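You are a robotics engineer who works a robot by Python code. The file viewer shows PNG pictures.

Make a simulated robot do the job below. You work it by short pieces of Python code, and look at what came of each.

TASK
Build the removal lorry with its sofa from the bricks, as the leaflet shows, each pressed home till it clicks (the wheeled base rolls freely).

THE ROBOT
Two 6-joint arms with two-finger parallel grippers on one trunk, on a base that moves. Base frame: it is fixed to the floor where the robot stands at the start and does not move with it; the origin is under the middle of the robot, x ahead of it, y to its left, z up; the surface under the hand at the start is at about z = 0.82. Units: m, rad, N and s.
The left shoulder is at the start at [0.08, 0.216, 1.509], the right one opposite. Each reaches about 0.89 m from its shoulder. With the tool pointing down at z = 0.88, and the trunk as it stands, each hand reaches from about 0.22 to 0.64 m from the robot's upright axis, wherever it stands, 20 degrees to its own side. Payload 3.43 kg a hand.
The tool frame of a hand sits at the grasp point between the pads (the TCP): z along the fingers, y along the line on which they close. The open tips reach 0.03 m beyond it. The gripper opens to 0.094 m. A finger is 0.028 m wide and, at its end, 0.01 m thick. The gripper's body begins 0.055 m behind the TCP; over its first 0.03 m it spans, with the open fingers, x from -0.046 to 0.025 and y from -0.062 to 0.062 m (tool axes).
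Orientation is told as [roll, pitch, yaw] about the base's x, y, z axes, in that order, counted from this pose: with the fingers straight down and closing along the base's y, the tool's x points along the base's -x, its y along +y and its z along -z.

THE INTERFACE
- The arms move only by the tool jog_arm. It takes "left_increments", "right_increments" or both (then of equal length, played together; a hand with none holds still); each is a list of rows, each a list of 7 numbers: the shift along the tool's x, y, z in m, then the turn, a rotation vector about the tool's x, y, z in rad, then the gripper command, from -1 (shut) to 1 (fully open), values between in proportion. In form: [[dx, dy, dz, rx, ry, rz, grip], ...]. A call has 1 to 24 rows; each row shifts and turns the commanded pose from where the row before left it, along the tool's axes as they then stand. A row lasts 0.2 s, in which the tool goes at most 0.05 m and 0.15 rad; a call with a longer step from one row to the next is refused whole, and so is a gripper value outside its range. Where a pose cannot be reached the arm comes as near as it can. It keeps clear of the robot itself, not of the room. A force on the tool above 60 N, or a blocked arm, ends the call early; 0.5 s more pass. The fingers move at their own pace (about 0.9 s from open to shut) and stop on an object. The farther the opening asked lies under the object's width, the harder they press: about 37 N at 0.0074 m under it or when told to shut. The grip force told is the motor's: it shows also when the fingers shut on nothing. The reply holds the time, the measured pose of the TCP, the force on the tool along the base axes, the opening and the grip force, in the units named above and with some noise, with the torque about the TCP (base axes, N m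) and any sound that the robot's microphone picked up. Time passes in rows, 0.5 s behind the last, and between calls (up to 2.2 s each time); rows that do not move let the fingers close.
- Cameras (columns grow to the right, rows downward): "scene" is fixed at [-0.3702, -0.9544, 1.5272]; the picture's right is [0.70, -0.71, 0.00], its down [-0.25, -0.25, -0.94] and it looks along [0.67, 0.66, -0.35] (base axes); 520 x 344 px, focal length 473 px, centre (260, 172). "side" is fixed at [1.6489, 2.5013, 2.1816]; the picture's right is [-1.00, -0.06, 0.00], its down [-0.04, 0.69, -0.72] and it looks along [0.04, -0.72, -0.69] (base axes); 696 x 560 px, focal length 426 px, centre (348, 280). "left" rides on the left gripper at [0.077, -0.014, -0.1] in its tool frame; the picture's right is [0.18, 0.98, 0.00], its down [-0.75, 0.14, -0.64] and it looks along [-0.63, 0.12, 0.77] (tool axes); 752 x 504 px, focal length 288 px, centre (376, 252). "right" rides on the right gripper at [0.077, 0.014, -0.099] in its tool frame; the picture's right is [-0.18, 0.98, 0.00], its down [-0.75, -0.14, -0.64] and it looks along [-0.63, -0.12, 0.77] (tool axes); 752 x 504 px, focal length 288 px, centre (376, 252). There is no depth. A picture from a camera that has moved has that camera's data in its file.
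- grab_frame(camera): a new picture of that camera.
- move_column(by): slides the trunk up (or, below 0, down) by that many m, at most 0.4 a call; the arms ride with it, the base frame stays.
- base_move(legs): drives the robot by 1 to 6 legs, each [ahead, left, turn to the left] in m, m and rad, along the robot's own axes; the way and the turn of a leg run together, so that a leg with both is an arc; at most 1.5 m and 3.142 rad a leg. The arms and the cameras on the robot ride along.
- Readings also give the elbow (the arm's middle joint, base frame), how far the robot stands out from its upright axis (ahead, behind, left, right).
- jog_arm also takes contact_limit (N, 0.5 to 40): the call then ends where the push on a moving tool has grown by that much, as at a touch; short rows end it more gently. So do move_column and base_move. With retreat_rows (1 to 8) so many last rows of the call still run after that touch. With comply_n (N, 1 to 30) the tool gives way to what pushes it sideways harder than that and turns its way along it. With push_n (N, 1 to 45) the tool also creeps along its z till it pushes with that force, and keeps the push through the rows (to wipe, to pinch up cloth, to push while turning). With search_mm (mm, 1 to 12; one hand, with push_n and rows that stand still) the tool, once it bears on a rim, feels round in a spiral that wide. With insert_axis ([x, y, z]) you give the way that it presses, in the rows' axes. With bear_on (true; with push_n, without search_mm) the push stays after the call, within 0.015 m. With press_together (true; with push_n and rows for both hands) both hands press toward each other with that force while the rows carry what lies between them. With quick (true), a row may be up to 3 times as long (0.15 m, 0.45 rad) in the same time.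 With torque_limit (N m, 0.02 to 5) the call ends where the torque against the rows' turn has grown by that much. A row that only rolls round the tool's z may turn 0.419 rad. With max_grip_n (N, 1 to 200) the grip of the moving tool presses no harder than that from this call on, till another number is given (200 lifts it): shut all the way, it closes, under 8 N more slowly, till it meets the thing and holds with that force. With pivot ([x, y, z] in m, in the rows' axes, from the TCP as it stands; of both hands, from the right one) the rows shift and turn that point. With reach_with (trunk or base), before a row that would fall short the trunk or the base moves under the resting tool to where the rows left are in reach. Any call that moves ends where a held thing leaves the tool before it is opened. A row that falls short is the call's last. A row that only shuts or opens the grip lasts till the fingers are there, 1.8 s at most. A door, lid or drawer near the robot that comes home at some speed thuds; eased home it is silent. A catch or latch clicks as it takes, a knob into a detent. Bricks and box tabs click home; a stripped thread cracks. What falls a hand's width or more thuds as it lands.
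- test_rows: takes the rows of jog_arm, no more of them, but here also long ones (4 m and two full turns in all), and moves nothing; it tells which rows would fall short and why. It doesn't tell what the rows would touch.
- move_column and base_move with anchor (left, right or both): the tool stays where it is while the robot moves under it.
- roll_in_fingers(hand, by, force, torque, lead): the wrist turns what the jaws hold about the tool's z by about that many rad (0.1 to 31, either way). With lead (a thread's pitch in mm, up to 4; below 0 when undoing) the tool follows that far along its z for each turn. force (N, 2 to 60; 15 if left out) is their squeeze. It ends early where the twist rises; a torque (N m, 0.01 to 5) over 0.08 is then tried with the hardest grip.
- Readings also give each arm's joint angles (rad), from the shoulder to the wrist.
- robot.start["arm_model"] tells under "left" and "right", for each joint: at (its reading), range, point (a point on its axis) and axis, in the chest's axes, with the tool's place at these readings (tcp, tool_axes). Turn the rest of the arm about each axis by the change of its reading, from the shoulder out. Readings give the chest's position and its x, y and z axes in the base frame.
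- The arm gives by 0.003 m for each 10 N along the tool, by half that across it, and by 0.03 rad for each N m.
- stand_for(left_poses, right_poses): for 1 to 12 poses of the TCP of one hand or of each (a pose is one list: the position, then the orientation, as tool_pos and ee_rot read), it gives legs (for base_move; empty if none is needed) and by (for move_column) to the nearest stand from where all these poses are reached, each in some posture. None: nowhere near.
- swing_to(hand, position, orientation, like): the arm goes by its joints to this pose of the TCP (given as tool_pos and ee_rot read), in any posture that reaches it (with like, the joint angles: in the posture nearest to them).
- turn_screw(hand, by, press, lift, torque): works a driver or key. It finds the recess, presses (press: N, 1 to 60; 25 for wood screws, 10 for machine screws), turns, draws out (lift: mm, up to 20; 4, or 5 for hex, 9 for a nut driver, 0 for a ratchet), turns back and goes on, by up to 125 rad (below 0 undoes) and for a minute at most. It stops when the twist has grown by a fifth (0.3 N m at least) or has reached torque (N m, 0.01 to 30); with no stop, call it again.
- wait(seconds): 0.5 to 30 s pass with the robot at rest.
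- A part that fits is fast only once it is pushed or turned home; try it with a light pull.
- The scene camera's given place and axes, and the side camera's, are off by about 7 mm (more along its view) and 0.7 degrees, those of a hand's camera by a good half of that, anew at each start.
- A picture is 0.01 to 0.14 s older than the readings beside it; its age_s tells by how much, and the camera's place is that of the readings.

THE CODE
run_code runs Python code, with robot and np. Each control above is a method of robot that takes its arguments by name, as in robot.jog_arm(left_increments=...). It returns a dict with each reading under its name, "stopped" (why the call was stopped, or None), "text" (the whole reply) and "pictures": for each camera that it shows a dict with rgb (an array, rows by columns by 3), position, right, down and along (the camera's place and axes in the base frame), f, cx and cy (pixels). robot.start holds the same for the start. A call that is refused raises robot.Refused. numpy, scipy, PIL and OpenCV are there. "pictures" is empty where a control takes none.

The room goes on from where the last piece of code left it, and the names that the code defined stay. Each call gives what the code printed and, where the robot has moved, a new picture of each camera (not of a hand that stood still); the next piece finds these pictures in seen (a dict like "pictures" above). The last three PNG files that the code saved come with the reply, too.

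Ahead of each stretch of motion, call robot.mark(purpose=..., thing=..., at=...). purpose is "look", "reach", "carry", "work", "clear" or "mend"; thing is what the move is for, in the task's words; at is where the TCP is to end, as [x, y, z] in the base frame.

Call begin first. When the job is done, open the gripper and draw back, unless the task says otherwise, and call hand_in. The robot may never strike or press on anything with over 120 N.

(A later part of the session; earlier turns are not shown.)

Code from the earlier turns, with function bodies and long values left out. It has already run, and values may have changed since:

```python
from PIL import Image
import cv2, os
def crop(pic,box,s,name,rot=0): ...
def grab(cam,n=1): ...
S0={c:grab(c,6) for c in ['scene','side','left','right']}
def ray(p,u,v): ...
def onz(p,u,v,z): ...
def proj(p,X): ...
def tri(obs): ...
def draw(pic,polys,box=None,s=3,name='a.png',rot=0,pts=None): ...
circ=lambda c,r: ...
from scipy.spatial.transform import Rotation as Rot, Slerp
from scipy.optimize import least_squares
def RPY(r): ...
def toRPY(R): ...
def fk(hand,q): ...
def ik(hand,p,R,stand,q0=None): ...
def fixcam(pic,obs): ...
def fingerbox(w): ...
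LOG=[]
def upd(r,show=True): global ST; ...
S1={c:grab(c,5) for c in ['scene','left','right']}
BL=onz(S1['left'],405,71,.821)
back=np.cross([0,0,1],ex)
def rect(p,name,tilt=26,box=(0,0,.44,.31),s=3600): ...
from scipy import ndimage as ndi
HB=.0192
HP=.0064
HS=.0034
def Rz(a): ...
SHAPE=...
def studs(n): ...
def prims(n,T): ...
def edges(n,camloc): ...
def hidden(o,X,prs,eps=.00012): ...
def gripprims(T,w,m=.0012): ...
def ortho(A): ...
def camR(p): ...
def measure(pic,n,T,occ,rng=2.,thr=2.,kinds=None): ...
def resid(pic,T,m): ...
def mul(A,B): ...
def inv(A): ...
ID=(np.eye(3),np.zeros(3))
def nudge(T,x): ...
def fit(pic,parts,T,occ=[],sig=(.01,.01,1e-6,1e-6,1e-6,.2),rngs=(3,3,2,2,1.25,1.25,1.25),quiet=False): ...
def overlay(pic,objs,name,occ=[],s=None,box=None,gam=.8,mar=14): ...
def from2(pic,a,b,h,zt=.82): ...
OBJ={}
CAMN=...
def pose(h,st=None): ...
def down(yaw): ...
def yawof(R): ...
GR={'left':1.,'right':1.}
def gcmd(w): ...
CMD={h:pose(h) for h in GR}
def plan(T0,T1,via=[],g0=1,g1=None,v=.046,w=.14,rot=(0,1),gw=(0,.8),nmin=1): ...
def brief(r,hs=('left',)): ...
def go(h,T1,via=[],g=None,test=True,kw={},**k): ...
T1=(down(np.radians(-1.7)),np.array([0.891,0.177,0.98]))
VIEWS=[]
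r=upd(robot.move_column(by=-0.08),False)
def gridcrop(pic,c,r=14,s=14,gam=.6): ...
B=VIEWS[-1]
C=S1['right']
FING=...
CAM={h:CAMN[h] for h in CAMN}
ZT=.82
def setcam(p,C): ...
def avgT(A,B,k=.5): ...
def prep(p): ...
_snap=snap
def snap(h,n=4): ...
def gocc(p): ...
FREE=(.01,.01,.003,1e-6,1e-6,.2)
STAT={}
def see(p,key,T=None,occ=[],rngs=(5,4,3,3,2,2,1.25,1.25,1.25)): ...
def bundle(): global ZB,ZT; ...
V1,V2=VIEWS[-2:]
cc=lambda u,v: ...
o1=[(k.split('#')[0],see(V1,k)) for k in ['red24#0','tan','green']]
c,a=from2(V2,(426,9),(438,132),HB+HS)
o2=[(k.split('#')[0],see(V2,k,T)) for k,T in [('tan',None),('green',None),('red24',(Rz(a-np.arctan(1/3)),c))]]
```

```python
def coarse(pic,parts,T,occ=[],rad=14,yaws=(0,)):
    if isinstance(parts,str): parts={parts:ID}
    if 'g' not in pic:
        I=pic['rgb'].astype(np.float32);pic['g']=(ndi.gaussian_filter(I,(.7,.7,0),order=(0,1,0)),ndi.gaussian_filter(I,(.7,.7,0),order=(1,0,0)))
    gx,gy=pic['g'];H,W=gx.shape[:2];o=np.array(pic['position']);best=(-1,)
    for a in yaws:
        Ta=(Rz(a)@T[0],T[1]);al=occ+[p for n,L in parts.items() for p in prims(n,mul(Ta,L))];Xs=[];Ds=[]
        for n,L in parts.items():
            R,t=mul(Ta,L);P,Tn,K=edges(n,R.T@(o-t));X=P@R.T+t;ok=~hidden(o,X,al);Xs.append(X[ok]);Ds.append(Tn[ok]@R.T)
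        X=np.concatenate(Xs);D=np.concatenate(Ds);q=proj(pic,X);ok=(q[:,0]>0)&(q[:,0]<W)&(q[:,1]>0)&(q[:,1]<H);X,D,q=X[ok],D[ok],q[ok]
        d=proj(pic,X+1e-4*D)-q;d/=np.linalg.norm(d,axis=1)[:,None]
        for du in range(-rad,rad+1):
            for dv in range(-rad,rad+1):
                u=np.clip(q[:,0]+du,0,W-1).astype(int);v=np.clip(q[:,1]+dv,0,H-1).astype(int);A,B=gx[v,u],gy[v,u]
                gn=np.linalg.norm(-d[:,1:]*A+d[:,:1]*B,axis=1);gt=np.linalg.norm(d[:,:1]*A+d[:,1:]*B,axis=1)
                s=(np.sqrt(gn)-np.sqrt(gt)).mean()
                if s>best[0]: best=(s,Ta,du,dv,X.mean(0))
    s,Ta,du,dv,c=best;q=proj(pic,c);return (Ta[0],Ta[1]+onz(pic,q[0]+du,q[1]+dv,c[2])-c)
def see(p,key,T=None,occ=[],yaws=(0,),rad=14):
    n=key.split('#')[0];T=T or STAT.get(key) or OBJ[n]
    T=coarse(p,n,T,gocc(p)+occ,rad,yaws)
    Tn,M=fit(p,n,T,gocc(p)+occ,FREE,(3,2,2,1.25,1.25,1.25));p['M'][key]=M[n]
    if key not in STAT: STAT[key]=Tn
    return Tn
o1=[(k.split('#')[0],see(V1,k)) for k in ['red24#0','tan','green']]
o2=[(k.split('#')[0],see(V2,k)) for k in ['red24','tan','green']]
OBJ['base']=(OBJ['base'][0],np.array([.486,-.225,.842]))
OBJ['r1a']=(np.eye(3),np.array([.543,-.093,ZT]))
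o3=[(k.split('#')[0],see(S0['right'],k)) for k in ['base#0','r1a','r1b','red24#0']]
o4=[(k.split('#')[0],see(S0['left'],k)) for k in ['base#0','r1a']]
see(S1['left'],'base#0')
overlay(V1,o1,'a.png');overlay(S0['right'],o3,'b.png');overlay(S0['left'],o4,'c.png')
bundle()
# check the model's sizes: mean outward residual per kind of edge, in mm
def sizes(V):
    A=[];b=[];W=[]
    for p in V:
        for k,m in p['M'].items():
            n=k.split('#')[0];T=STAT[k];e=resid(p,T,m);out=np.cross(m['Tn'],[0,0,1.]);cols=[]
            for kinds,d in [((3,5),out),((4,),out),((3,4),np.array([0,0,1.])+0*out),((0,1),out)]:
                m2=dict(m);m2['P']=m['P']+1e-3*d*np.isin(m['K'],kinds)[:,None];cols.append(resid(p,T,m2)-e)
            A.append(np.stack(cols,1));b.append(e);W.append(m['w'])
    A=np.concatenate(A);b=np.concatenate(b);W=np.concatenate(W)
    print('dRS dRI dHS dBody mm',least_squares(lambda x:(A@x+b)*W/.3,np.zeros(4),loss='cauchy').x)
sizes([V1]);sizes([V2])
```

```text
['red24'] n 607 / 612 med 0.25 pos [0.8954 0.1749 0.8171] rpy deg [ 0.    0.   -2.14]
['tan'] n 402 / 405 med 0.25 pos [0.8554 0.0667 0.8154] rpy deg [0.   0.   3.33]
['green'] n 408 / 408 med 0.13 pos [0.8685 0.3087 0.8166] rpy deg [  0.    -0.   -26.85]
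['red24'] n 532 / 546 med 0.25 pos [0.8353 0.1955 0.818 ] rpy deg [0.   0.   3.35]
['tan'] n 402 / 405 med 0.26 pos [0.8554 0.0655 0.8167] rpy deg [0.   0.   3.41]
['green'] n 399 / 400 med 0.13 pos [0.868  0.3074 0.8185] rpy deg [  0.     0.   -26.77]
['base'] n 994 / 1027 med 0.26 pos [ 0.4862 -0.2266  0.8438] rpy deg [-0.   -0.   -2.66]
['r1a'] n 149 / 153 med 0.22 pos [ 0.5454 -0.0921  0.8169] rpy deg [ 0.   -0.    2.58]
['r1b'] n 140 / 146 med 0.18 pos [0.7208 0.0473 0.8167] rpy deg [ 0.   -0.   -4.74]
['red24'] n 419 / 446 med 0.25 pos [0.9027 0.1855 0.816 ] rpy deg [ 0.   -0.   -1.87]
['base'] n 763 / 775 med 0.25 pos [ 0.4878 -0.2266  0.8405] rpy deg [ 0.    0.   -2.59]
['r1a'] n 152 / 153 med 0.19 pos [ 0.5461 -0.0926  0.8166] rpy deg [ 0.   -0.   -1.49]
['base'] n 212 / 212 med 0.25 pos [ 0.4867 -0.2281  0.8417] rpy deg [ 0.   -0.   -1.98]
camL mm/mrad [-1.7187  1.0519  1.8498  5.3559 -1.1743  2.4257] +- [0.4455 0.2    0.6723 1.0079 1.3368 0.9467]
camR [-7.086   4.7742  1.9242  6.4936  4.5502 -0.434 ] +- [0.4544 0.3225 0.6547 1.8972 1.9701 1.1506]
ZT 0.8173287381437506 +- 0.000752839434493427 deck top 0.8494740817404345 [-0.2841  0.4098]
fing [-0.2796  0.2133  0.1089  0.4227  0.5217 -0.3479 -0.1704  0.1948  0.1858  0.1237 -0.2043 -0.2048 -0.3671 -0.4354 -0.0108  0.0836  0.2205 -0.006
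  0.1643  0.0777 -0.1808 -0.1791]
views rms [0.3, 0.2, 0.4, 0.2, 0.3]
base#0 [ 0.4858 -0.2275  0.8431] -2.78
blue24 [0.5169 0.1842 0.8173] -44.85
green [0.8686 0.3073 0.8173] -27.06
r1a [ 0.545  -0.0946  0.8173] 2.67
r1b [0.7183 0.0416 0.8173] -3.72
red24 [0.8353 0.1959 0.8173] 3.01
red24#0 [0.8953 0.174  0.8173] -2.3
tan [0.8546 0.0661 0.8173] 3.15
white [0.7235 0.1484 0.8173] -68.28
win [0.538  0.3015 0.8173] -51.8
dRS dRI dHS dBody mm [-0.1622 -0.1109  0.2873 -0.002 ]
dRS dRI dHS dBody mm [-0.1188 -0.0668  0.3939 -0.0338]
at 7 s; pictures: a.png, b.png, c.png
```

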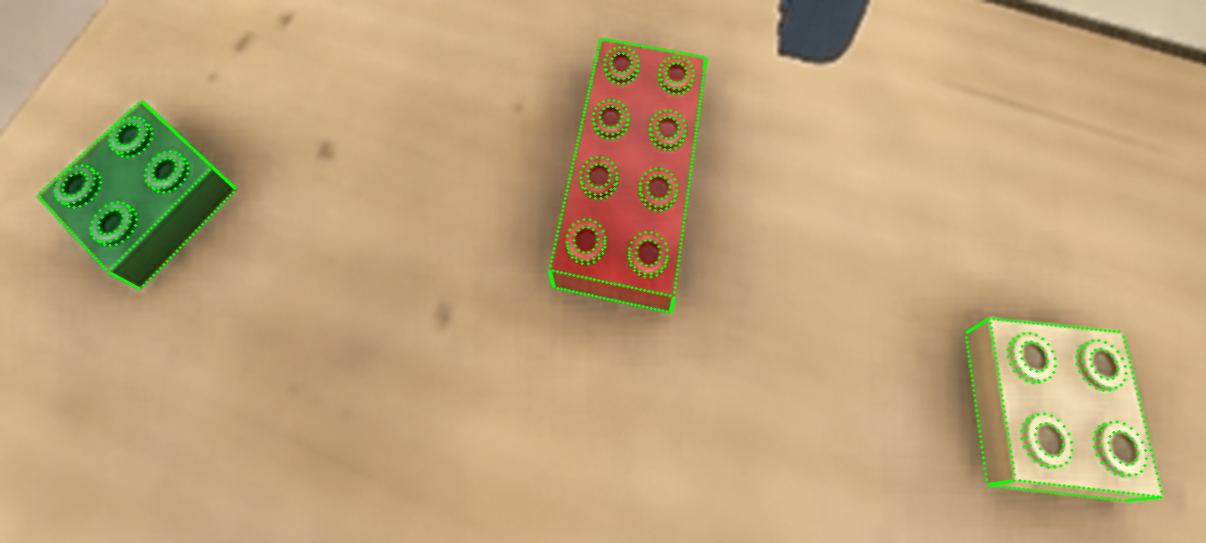

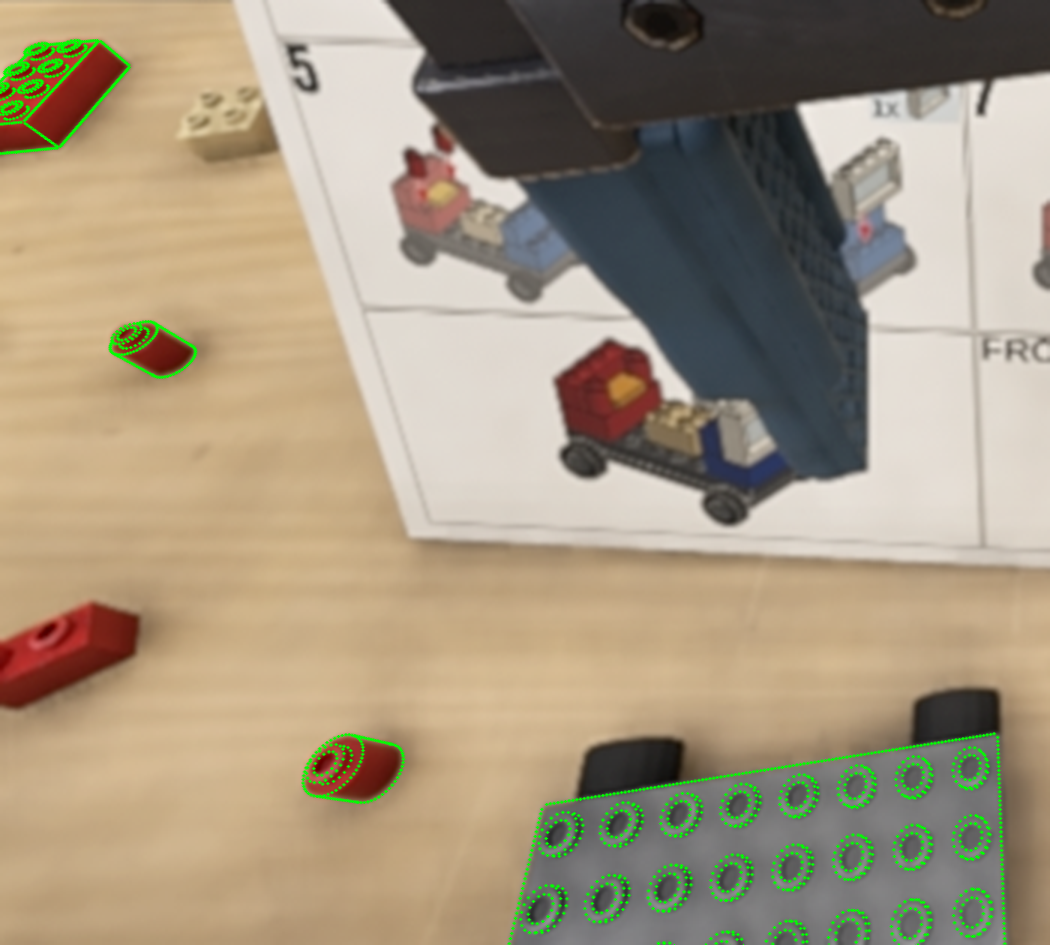

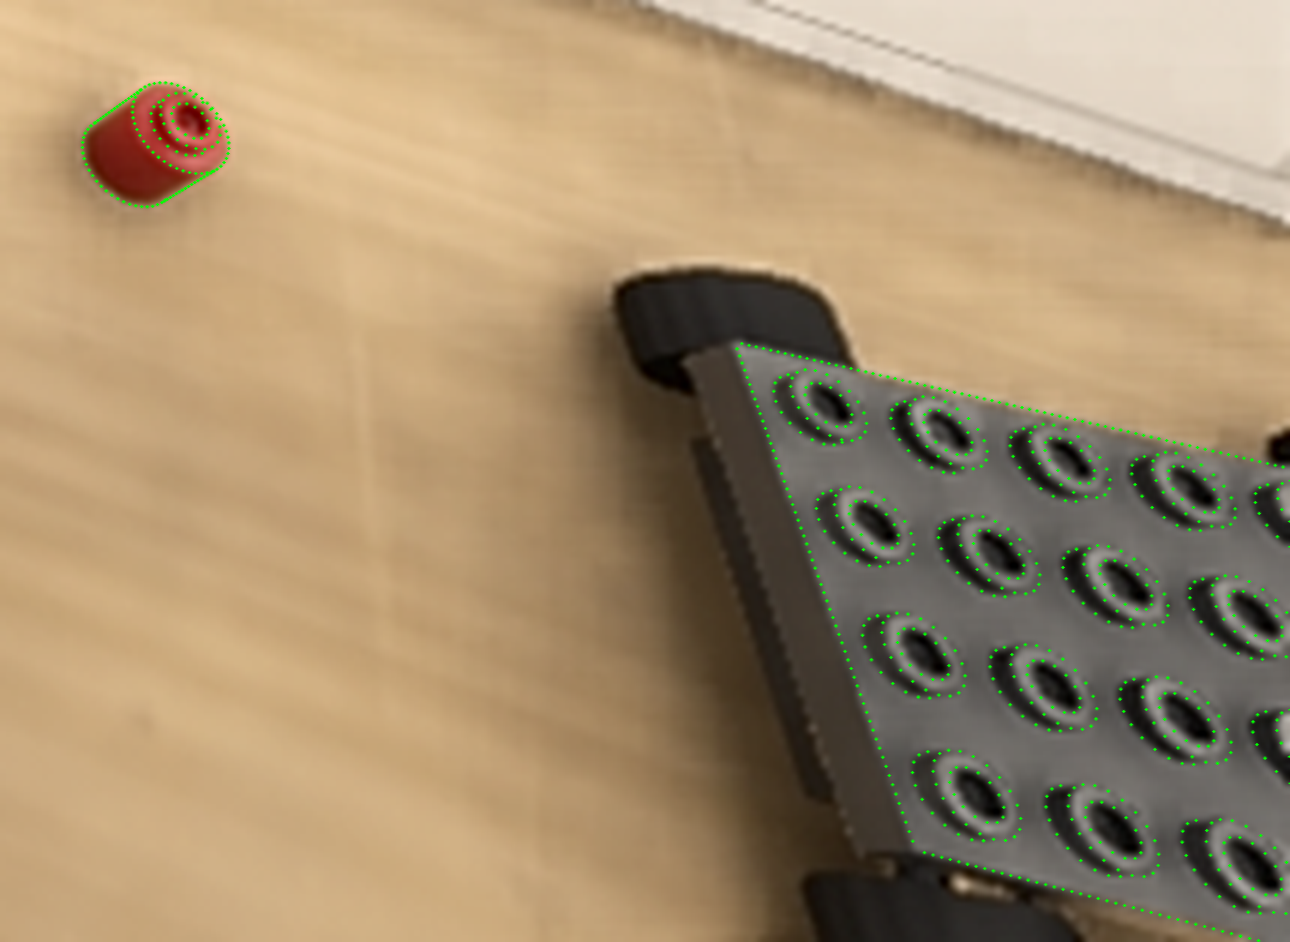

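```python
HS=.0038;RS=.0047;RI=.0029
def aim(h,Tt,p=None):
    "commanded pose that should bring the real tool to Tt, going by the last view"
    p=p or [v for v in VIEWS if v['hand']==h][-1]
    return (Tt[0]@p['T'][0].T@p['cmd'][0],Tt[1]+p['cmd'][1]-p['T'][1])
def grip(h,g,**kw):
    r=upd(robot.jog_arm(**{h+'_increments':[[0,0,0,0,0,0,float(g)]]},**kw),False);GR[h]=g;brief(r,[h]);return r
T=STAT['red24'];Tg=(down(yawof(T[0])),T[1]+[0,0,.037])
robot.mark(purpose='reach',thing='red 2x4 brick',at=Tg[1].tolist())
go('left',aim('left',Tg),[Tg[1]+[0,0,.046]])
p=snap('left');Tn=see(p,'red24');print('in tool',mul(inv(p['T']),Tn)[1])
if np.linalg.norm(Tn[1]-T[1])<.004:
    grip('left',-1)
    p=snap('left');Tn,M=fit(p,'red24',coarse(p,'red24',Tn,gocc(p)),gocc(p),FREE);print('in tool',mul(inv(p['T']),Tn)[1])
overlay(p,[('red24',Tn)],'a.png',gocc(p))
```

```text
test: every row is in reach
left t 8.3 pos [0.8354, 0.1938, 0.854] rot [0.001, 0.005, 0.058] F [0.2, 0.5, -0.7] M [0.02, 0.04, 0.01] w 0.0542 0.1 | cmd [0.8353 0.1954 0.8559] [-0.0007  0.0025  0.0586] chest z 1.4279
  stopped: None | ["left joints allow a turn about the tool's z of: [2.967, -2.967]"]
['red24'] n 669 / 676 med 0.25 pos [0.835  0.196  0.8178] rpy deg [-0.   -0.    2.96]
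in tool [0.0002 0.002  0.0363]
left t 9.3 pos [0.8353, 0.1939, 0.8539] rot [0.001, 0.007, 0.058] F [-0.4, 0.0, -0.7] M [-0.03, -0.01, -0.02] w 0.0307 36.8 | cmd [0.8353 0.1954 0.8559] [-0.0007  0.0025  0.0586] chest z 1.4279
  stopped: None | ['left_mean force: [-0.22, -0.09, -0.1]', 'right_mean force: [0.33, 0.13, -0.15]', "left joints allow a turn about the tool's z of: [2.967, -2.967]"]
['red24'] n 510 / 522 med 0.25 pos [0.8356 0.1943 0.8184] rpy deg [-0.   -0.    3.28]
in tool [-0.0003  0.0002  0.0357]
at 9 s; pictures: scene, left, side, a.png
```

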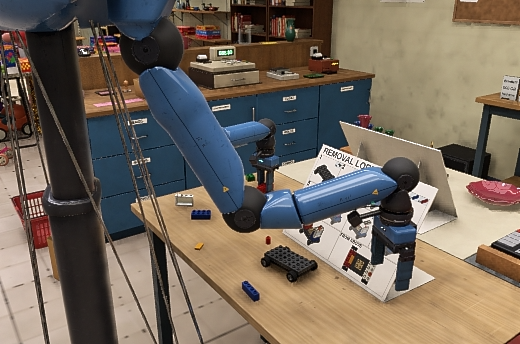

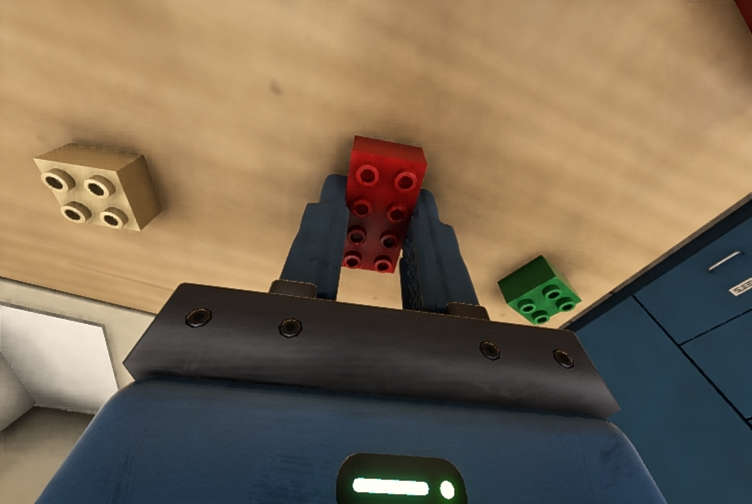

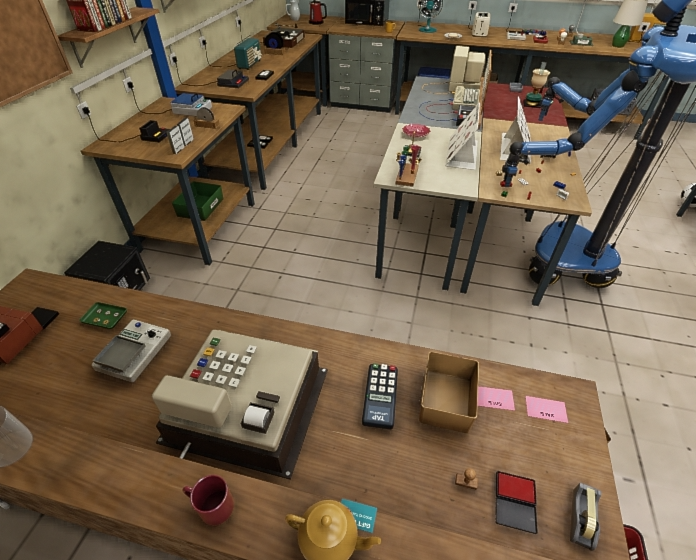

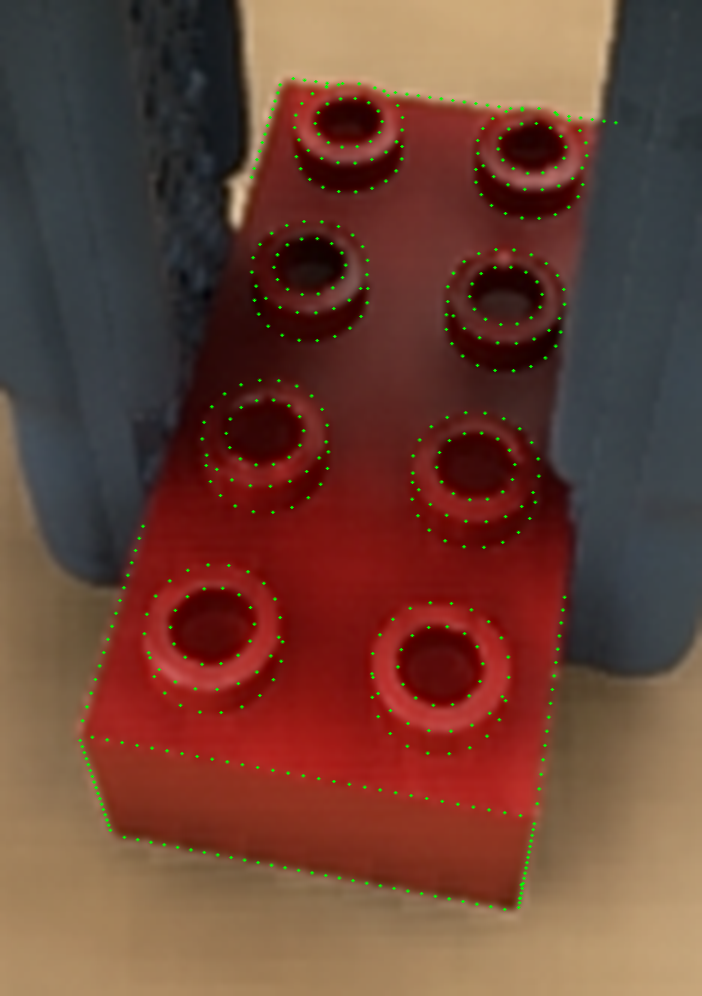

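```python
E=np.eye(3)
PLACE={k:(E,np.array(v)) for k,v in dict(base=[0,0,0.],red24=[0,.048,HP],blue24=[0,-.048,HP],tan=[0,0,HP],tile=[0,.04,HP+HB],blue14=[0,-.04,HP+HB],red14=[0,.056,HP+HB],
  r1a=[-.024,.04,HP+HB],r1b=[.024,.04,HP+HB],win=[0,-.056,HP+HB],white=[0,-.048,HP+3*HB],lamp=[-.008,-.056,2*HP+3*HB]).items()}
BUILT=['base'];BASE=STAT['base#0'];HELD=mul(inv(p['T']),Tn)
def built(): return {k:PLACE[k] for k in BUILT}
def bobjs(B=None): return [(k,mul(B or BASE,PLACE[k])) for k in BUILT]
def bprims(B=None): return [q for k,T in bobjs(B) for q in prims(k,T)]
def toolfor(n,dz=0):
    T=mul(mul(BASE,PLACE[n]),inv(HELD));return (T[0],T[1]+[0,0,dz])
def relook(p,n,tilt=.003,btilt=.002,name='a.png',rad=12):
    global BASE,HELD
    Tn=mul(p['T'],HELD);g=gocc(p)
    Tn,_=fit(p,n,coarse(p,n,Tn,g+bprims(),3),g+bprims(),(.002,.002,.002,tilt,tilt,1e-6 if SHAPE[n][3]=='r' else .02),(2,2,1.25,1.25,1.25));HELD=mul(inv(p['T']),Tn)
    oc=g+prims(n,Tn)
    BASE,M=fit(p,built(),coarse(p,built(),(Rz(yawof(BASE[0])),BASE[1]),oc,rad),oc,(.005,.005,.002,btilt,btilt,.05),(3,2,2,1.25,1.25,1.25))
    D=mul(inv(mul(BASE,PLACE[n])),Tn)
    print('HELD',HELD[1]*1000,'brick vs seat mm',(D[1]*1000).round(2),'deg',np.degrees(Rot.from_matrix(D[0]).as_rotvec()).round(2))
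    overlay(p,bobjs()+[(n,Tn)],name,g);return D
Th=toolfor('red24',.013);Th=(down(yawof(BASE[0])-.005),Th[1])
robot.mark(purpose='carry',thing='red 2x4 brick',at=toolfor('red24')[1].tolist())
c=CMD['left'][1]
go('left',Th,[c+[0,0,.07],[0.56,0.02,0.93],Th[1]+[0,0,.035]])
p=snap('left');D=relook(p,'red24')
```

```text
test: every row is in reach
left t 12.8 pos [0.4878, -0.1798, 0.8981] rot [-0.003, -0.001, -0.056] F [0.2, -1.5, 0.1] M [0.02, 0.03, 0.0] w 0.0307 36.9 | cmd [ 0.4881 -0.1798  0.8982] [ 0.      0.     -0.0536] chest z 1.4279
  stopped: None | ["left joints allow a turn about the tool's z of: [4.014, -1.745]"]
['red24'] n 515 / 521 med 0.25 pos [ 0.4873 -0.1797  0.8622] rpy deg [-0.28 -0.29 -3.07]
['base'] n 1100 / 1105 med 0.13 pos [ 0.486  -0.2269  0.8433] rpy deg [ 0.09  0.   -2.9 ]
HELD [-0.2941  0.1035 35.4976] brick vs seat mm [-1.06 -0.74 12.38] deg [-0.37 -0.29 -0.17]
at 13 s; pictures: scene, left, side, a.png
```

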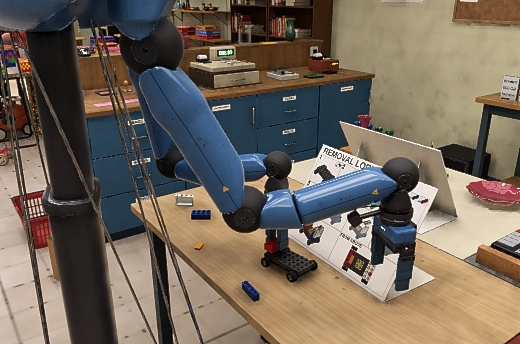

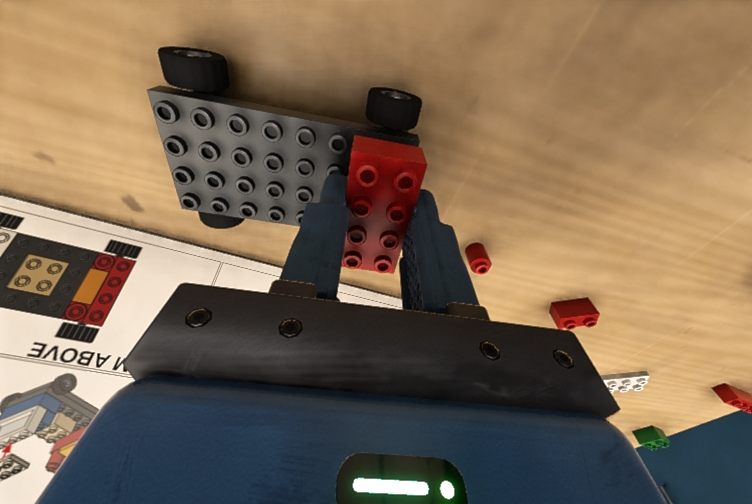

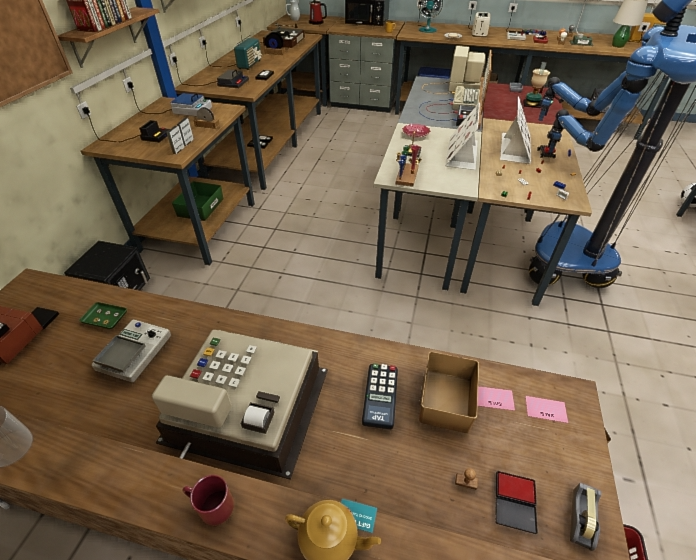

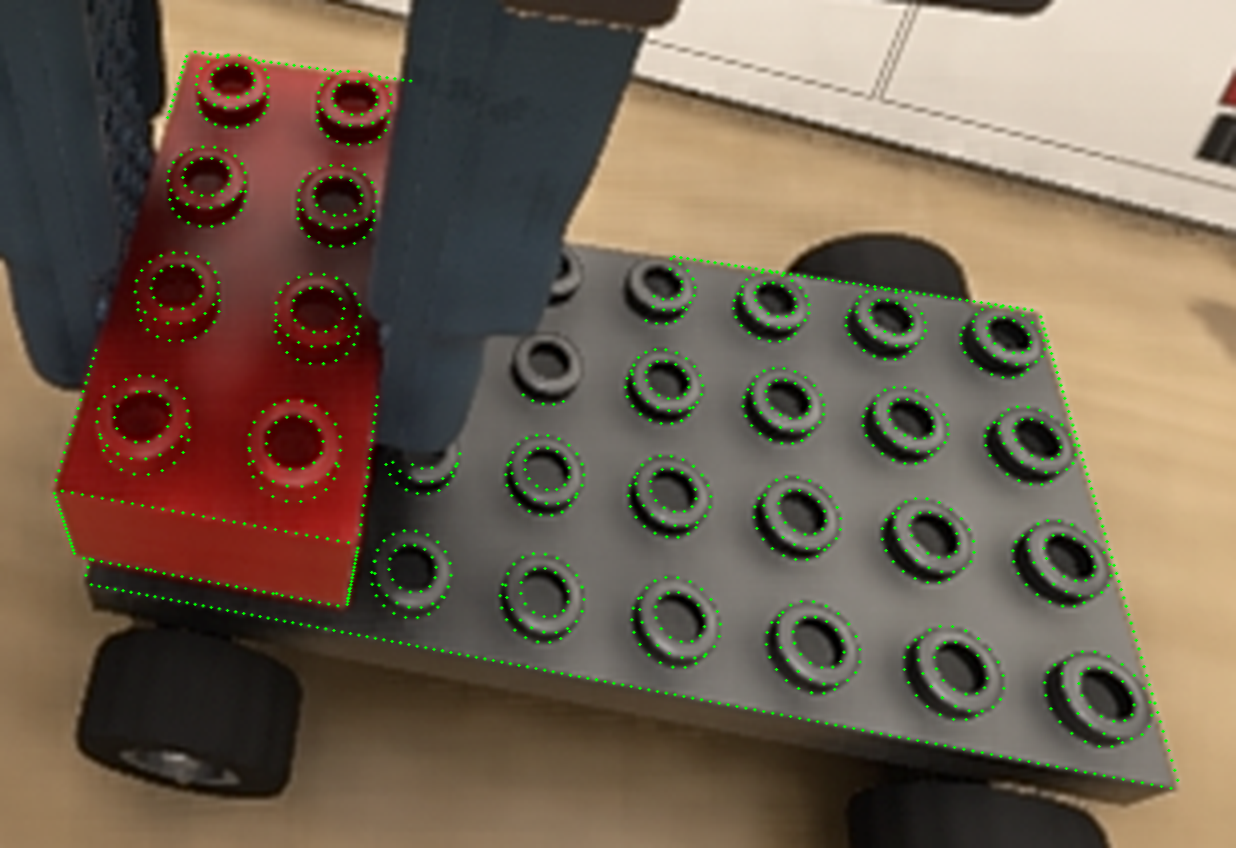

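```python
go('left',aim('left',toolfor('red24',.0052)),test=False,nmin=2)
p=snap('left');D=relook(p,'red24')
```

```text
left t 13.5 pos [0.4879, -0.1777, 0.891] rot [0.002, 0.007, -0.056] F [-0.7, -1.0, -0.8] M [-0.01, -0.01, -0.01] w 0.0307 36.9 | cmd [ 0.4893 -0.1793  0.891 ] [ 0.0064  0.0051 -0.0506] chest z 1.4279
  stopped: None | ["left joints allow a turn about the tool's z of: [4.014, -1.745]"]
['red24'] n 516 / 521 med 0.24 pos [ 0.4875 -0.178   0.855 ] rpy deg [-0.05  0.16 -3.04]
['base'] n 1089 / 1103 med 0.13 pos [ 0.4857 -0.2273  0.8442] rpy deg [ 0.07  0.01 -2.83]
HELD [-0.253   0.0819 35.4744] brick vs seat mm [-0.58  1.33  4.33] deg [-0.12  0.15 -0.21]
at 13 s; pictures: scene, left, side, a.png
```

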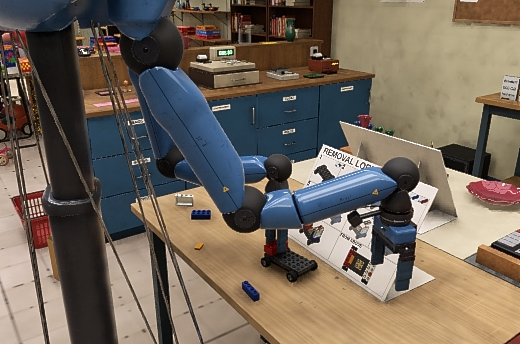

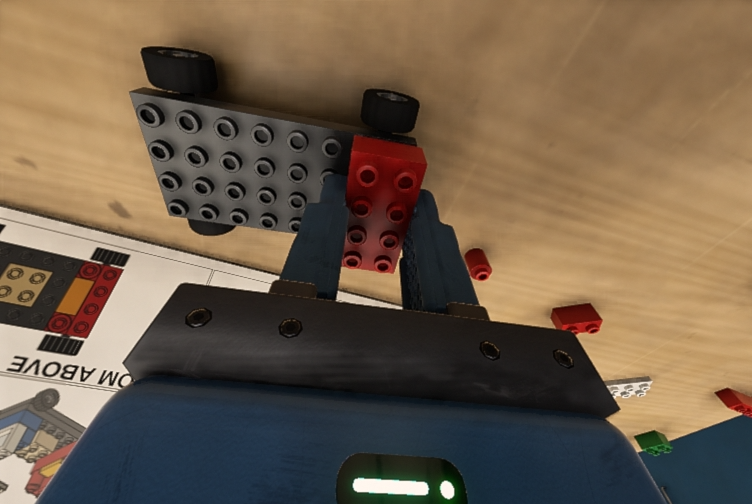

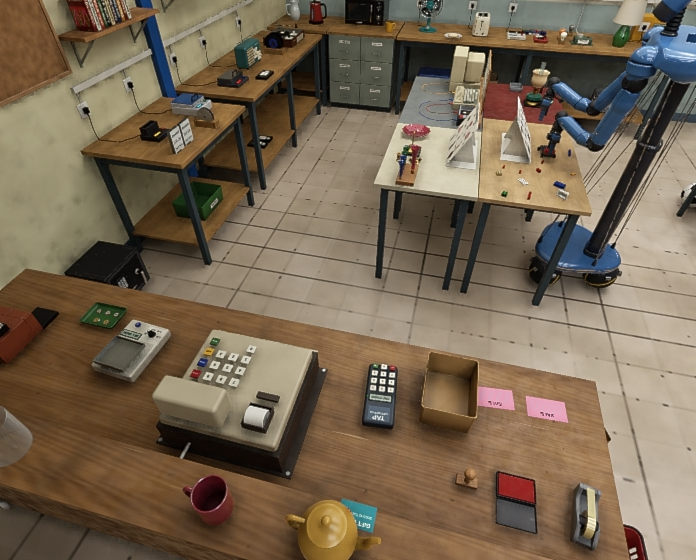

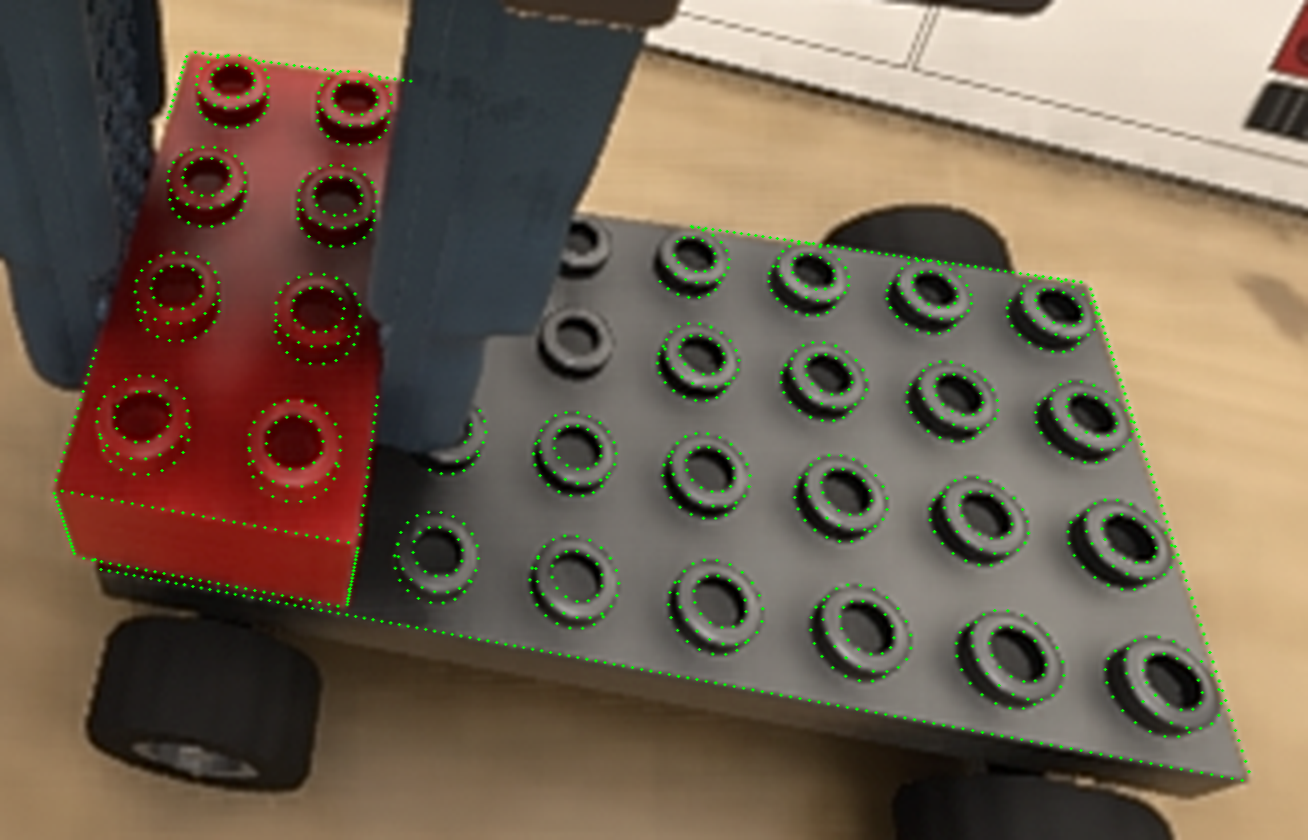

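```python
def stand():
    L=[s for s in LOG if s['clock']>6];c=np.mean([s['chest position'] for s in L],0);a=np.mean([np.arctan2(s['chest axes'][0][1],s['chest axes'][0][0]) for s in L])
    return [c[0],c[1],a,1.509-c[2]]
def jhist(h,k=0):
    S=stand();prev=None
    for v in [v for v in VIEWS if v['hand']==h and v['cmd'] is not None and v['st']['clock']>6][k:]:
        qr=np.array(v['st'][h+'_joint angles']);qc=ik(h,v['cmd'][1],v['cmd'][0],S,qr)[0];qa=ik(h,v['T'][1],v['T'][0],S,qr)[0];i=[0,1,3,4,5,6]
        print(v['st']['clock'],'dcmd',None if prev is None else ((qc-prev)[i]*1000).round(1),'read-cmd',((qr-qc)[i]*1000).round(1),'act-read',((qa-qr)[i]*1000).round(1));prev=qc
print(stand());jhist('left')
```

```text
[np.float64(0.17084), np.float64(0.03628), np.float64(-0.5276425607440169), np.float64(0.08109999999999995)]
7.0 dcmd None read-cmd [ 0.5 -2.5  0.   0.1  5.6 -8.5] act-read [ 0.2  1.5 -3.2 -0.8  1.1  1.8]
8.3 dcmd [  36.9 -177.   148.8    0.8   25.7   51.3] read-cmd [-2.5  1.5 -7.8 -0.7  4.9  1.2] act-read [-1.1  2.3 -3.5 -0.9 -0.3  1.5]
9.3 dcmd [-0.  0. -0. -0. -0. -0.] read-cmd [-2.5  1.5 -8.8 -0.7  4.9  1.2] act-read [-1.   3.1 -4.  -1.  -0.9  1.5]
12.8 dcmd [-1229.5  -295.3   540.6    -0.5  -242.9  1117.4] read-cmd [-1.9 -3.2  3.6  1.9  4.8  0.8] act-read [ 0.1  0.3 -1.6 -0.8 -1.  -0.5]
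13.5 dcmd [  4.5   2.8 -25.9   2.   15.2  -1.1] read-cmd [ 0.6 -8.   6.6  2.9  5.6 -3.1] act-read [-2.1  1.1  0.3  0.5 -1.8  1.4]
at 13 s; pictures: none, as the robot has not moved
```

```python
def shift(h,d,yaw=0,n=2,**kw):
    return go(h,(Rz(yaw)@CMD[h][0],CMD[h][1]+d),test=False,nmin=n,**kw)
def press(h,f,n=5,**kw):
    r=upd(robot.jog_arm(**{h+'_increments':[[0,0,0,0,0,0,float(GR[h])]]*n},push_n=f,**kw),False)
    T=pose(h);CMD[h]=(CMD[h][0],np.r_[CMD[h][1][:2],T[1][2]]);brief(r,[h]);return r
shift('left',-BASE[0]@np.r_[D[1][:2],0],.003)
p=snap('left');D=relook(p,'red24')
if np.abs(D[1][:2]).max()<.0007:
    robot.mark(purpose='work',thing='red 2x4 brick',at=toolfor('red24')[1].tolist())
    press('left',10,5)
    p=snap('left');D=relook(p,'red24',btilt=.02)
```

```text
left t 13.9 pos [0.4889, -0.1794, 0.8901] rot [0.002, 0.007, -0.056] F [-0.2, 1.1, 0.1] M [-0.02, -0.01, 0.01] w 0.0307 36.9 | cmd [ 0.4898 -0.1807  0.891 ] [ 0.0064  0.0051 -0.0476] chest z 1.4279
  stopped: None | ["left joints allow a turn about the tool's z of: [4.014, -1.745]"]
['red24'] n 514 / 521 med 0.25 pos [ 0.4889 -0.1791  0.8547] rpy deg [-0.08  0.24 -3.1 ]
['base'] n 1101 / 1103 med 0.13 pos [ 0.4863 -0.228   0.8439] rpy deg [ 0.06  0.03 -2.89]
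HELD [-0.1695  0.064  35.3848] brick vs seat mm [0.05 1.01 4.29] deg [-0.14  0.21 -0.21]
at 14 s; pictures: scene, side, a.png
```

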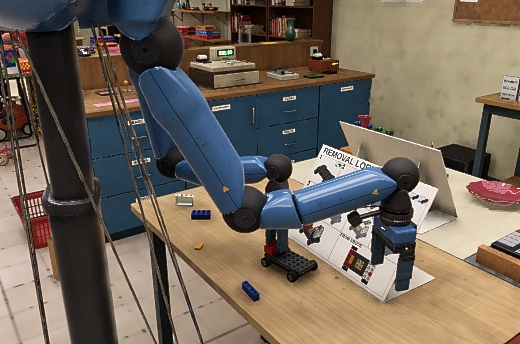

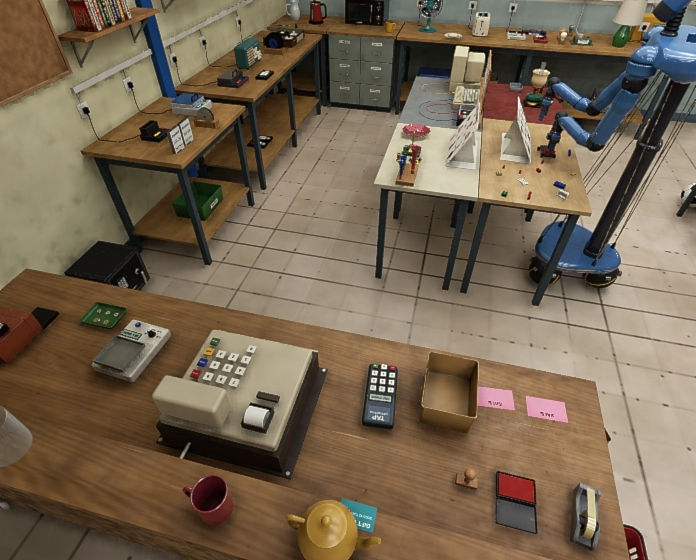

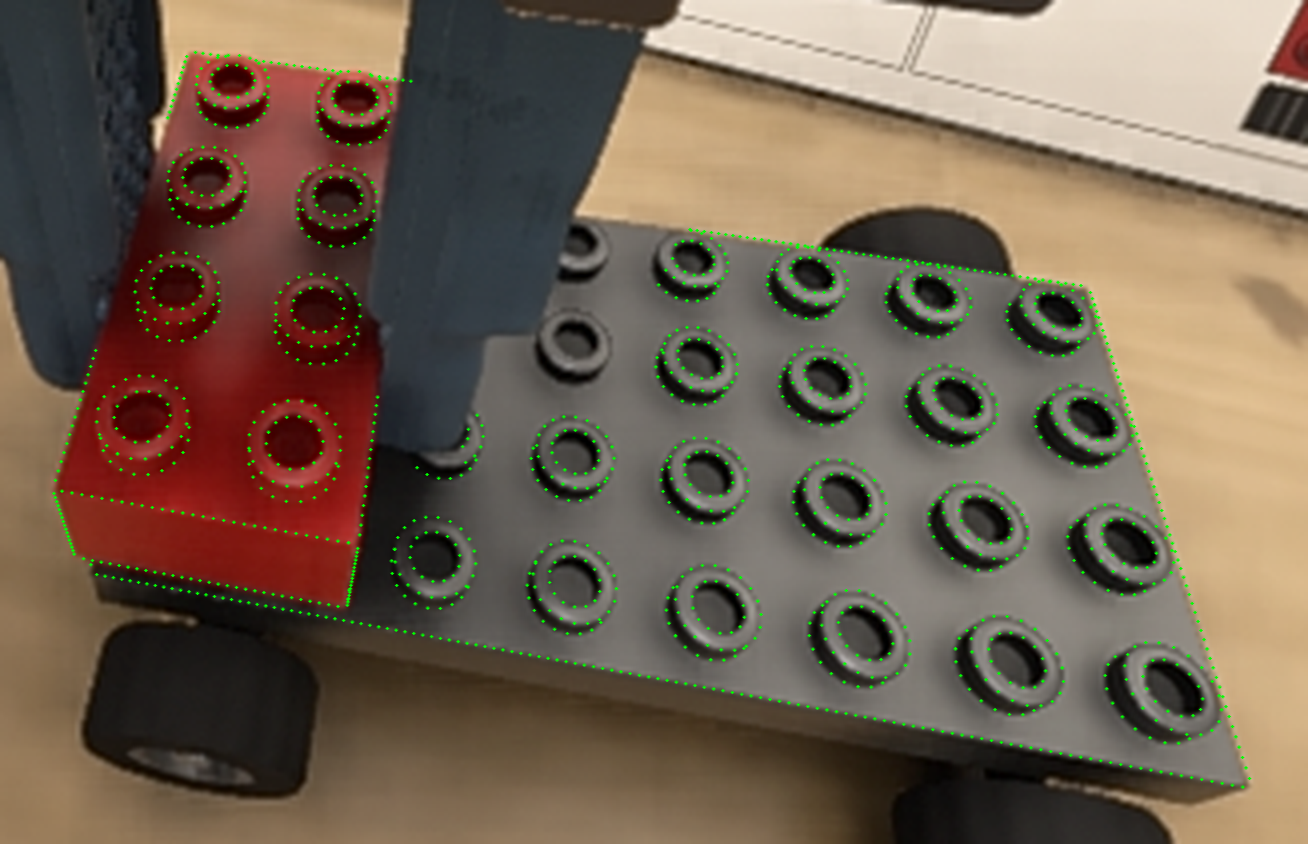

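```python
c,a=from2(VIEWS[-2],(570,327),(592,324),HB+HS,ZT);OBJ['r12']=(Rz(a),c)
for v in VIEWS[-3:]:
    print(v['st']['clock'],v['Ta'][1],v['Tb'][1]);see(v,'r1a');see(v,'r12',yaws=np.radians([-8,-4,0,4,8]),rad=6)
jhist('left',3)
```

```text
12.8 [ 0.4878 -0.1798  0.8981] [ 0.4863 -0.1795  0.8972]
['r1a'] n 30 / 30 med 0.12 pos [ 0.546  -0.0939  0.8173] rpy deg [-0.   -0.    2.67]
['r12'] n 149 / 149 med 0.13 pos [0.6002 0.0174 0.8162] rpy deg [ -0.    -0.   111.01]
13.5 [ 0.4879 -0.1777  0.891 ] [ 0.4871 -0.1787  0.8899]
code14:17: RuntimeWarning: Mean of empty slice.
  s=(np.sqrt(gn)-np.sqrt(gt)).mean()
numpy/_core/_methods.py:144: RuntimeWarning: invalid value encountered in scalar divide
  ret = ret.dtype.type(ret / rcount)
Traceback (most recent call last):
  File "code20", line 4, in <module>
    print(v['st']['clock'],v['Ta'][1],v['Tb'][1]);see(v,'r1a');see(v,'r12',yaws=np.radians([-8,-4,0,4,8]),rad=6)
                                                  ~~~^^^^^^^^^
  File "code14", line 22, in see
    T=coarse(p,n,T,gocc(p)+occ,rad,yaws)
  File "code14", line 19, in coarse
    s,Ta,du,dv,c=best;q=proj(pic,c);return (Ta[0],Ta[1]+onz(pic,q[0]+du,q[1]+dv,c[2])-c)
    ^^^^^^^^^^^^
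ValueError: not enough values to unpack (expected 5, got 1)
at 14 s; pictures: none, as the robot has not moved
```

```python
def gripprims(T,w,m=.0008):
    R,t=T;out=[]
    for s in (1,-1):
        out.append(('b',R,t+R@[0,s*(w/2+.005),.0],np.array([.014+m,.005+m*.6,.03+m])))
        out.append(('b',R,t+R@[0,s*(w/2+.0085),-.03],np.array([.014+m,.0085+m*.6,.036+m])))
        out.append(('b',R,t+R@[0,s*(w/2+.0105),-.045],np.array([.015+m,.0105+m*.6,.022+m])))
    out.append(('b',R,t+R@[-.01,0,-.085],np.array([.036+m,.064,.03+m])))
    return out
for v in VIEWS[-3:]:
    print(v['st']['clock'],v['Ta'][1],v['Tb'][1])
    a,_=fit(v,'r12',coarse(v,'r12',(STAT['r12'][0],np.r_[STAT['r12'][1][:2],ZT]),[],4),gocc(v))
    oc=gocc(v)+prims('red24',mul(v['T'],HELD));B=(Rz(yawof(BASE[0])),np.r_[BASE[1][:2],.8435])
    b,_=fit(v,'base',coarse(v,'base',B,oc,4),oc);print('   base - r12',(b[1]-a[1])*1000)
jhist('left',3)
```

```text
12.8 [ 0.4878 -0.1798  0.8981] [ 0.4863 -0.1795  0.8972]
['r12'] n 167 / 169 med 0.13 pos [0.5989 0.0161 0.8173] rpy deg [ -0.    -0.   110.79]
['base'] n 1158 / 1161 med 0.19 pos [ 0.4859 -0.2268  0.8435] rpy deg [ 0.    0.   -2.93]
   base - r12 [-113.0092 -242.9142   26.1713]
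13.5 [ 0.4879 -0.1777  0.891 ] [ 0.4871 -0.1787  0.8899]
['r12'] n 104 / 105 med 0.13 pos [0.5989 0.0162 0.8173] rpy deg [ -0.    -0.   110.95]
['base'] n 1144 / 1157 med 0.25 pos [ 0.486  -0.2277  0.8435] rpy deg [-0.   -0.   -2.82]
   base - r12 [-112.9659 -243.8865   26.1713]
13.9 [ 0.4889 -0.1794  0.8901] [ 0.489 -0.179  0.89 ]
['r12'] n 109 / 109 med 0.13 pos [0.5995 0.0156 0.8173] rpy deg [ -0.     0.   110.87]
['base'] n 1157 / 1158 med 0.25 pos [ 0.4865 -0.2282  0.8435] rpy deg [-0.   -0.   -2.89]
   base - r12 [-112.9362 -243.8472   26.1713]
12.8 dcmd None read-cmd [-2.  -3.2  3.6  1.9  4.8  0.9] act-read [ 0.2  0.3 -1.6 -0.8 -1.  -0.6]
13.5 dcmd [  4.5   2.8 -25.9   2.   15.2  -1.1] read-cmd [ 0.5 -8.   6.6  2.9  5.6 -3. ] act-read [-2.   1.1  0.3  0.5 -1.8  1.3]
13.9 dcmd [-0.   4.  -4.9  0.   0.9  3. ] read-cmd [ 0.5 -8.   6.5  2.8  6.7 -8. ] act-read [ 0.6  1.3 -1.2  0.8 -1.8 -0.1]
at 14 s; pictures: none, as the robot has not moved
```

```python
def odo(a,b,objs,verbose=True):
    "true camera pose of view b given view a, from the table grain"
    xs=np.arange(.36,.66,.0005);ys=np.arange(-.42,.05,.0005);X,Y=np.meshgrid(xs,ys);G=np.stack([X,Y,0*X+ZT],-1).reshape(-1,3)
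    ok=((G-BL)@back<-.01)
    big=[('b',BASE[0],BASE[1]+[0,0,-.008],np.array([.058,.072,.022]))]+[(q[0],q[1],q[2],q[3]+.004,*q[4:]) for q in objs]
    ims=[]
    for v in (a,b):
        q=proj(v,G);ok&=(q[:,0]>8)&(q[:,0]<744)&(q[:,1]>8)&(q[:,1]<400)&~hidden(np.array(v['position']),G,gripprims(v['T'],v['w'],.004)+big)
        I=np.log(v['rgb'].astype(float).mean(2)+5);ims.append(ndi.spline_filter(ndi.gaussian_filter(I,1)-ndi.gaussian_filter(I,3)))
    G=G[ok][::3];smp=lambda I,q:ndi.map_coordinates(I,[q[:,1]-.5,q[:,0]-.5],prefilter=False,mode='nearest')
    A=smp(ims[0],proj(a,G))
    s=least_squares(lambda x:(smp(ims[1],proj(setcam(b,mul(nudge(b['T'],x*1e-3),CAM[b['hand']])),G))-A)/.004,np.zeros(6),loss='cauchy',diff_step=None)
    T=nudge(b['T'],s.x*1e-3);print('corr',s.x,'step mm',(T[1]-a['T'][1])*1000,'res',np.median(abs(s.fun))*.004,np.median(abs(A)));return T
ob=prims('red24',mul(p['T'],HELD))+prims('r12',STAT['r12'])+prims('r1a',STAT['r1a'])
odo(VIEWS[-3],VIEWS[-2],ob);odo(VIEWS[-2],VIEWS[-1],ob)
```

```text
corr [ 0.386   0.28   -0.6864  1.518   1.2212 -0.9129] step mm [ 0.8615  1.7745 -7.8708] res 0.0019171017415673345 0.0049880020918093865
corr [-0.8013  0.3483  0.3086 -0.689  -0.907   0.4917] step mm [ 0.6168 -0.6974 -0.1207] res 0.0013561761677990147 0.005014059878096663
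at 14 s; pictures: none, as the robot has not moved
```

```python
shift('left',-BASE[0]@np.r_[D[1][:2],0],.002)
p=snap('left');D=relook(p,'red24')
if np.abs(D[1][:2]).max()<.0007:
    robot.mark(purpose='work',thing='red 2x4 brick',at=toolfor('red24')[1].tolist())
    press('left',10,5)
    p=snap('left');D=relook(p,'red24',btilt=.02)
```

```text
left t 14.4 pos [0.4891, -0.1792, 0.8899] rot [0.001, 0.006, -0.054] F [-0.1, 0.5, 0.0] M [0.01, -0.02, -0.01] w 0.0307 37.2 | cmd [ 0.4897 -0.1817  0.891 ] [ 0.0064  0.0051 -0.0456] chest z 1.4279
  stopped: None | ["left joints allow a turn about the tool's z of: [4.014, -1.745]"]
['red24'] n 516 / 522 med 0.25 pos [ 0.4887 -0.1794  0.8542] rpy deg [-0.12  0.2  -3.  ]
['base'] n 1151 / 1154 med 0.13 pos [ 0.4866 -0.2283  0.8435] rpy deg [ 0.09  0.01 -2.78]
HELD [-0.1499  0.0513 35.3641] brick vs seat mm [-0.22  0.95  4.28] deg [-0.21  0.19 -0.22]
at 14 s; pictures: scene, side, a.png
```

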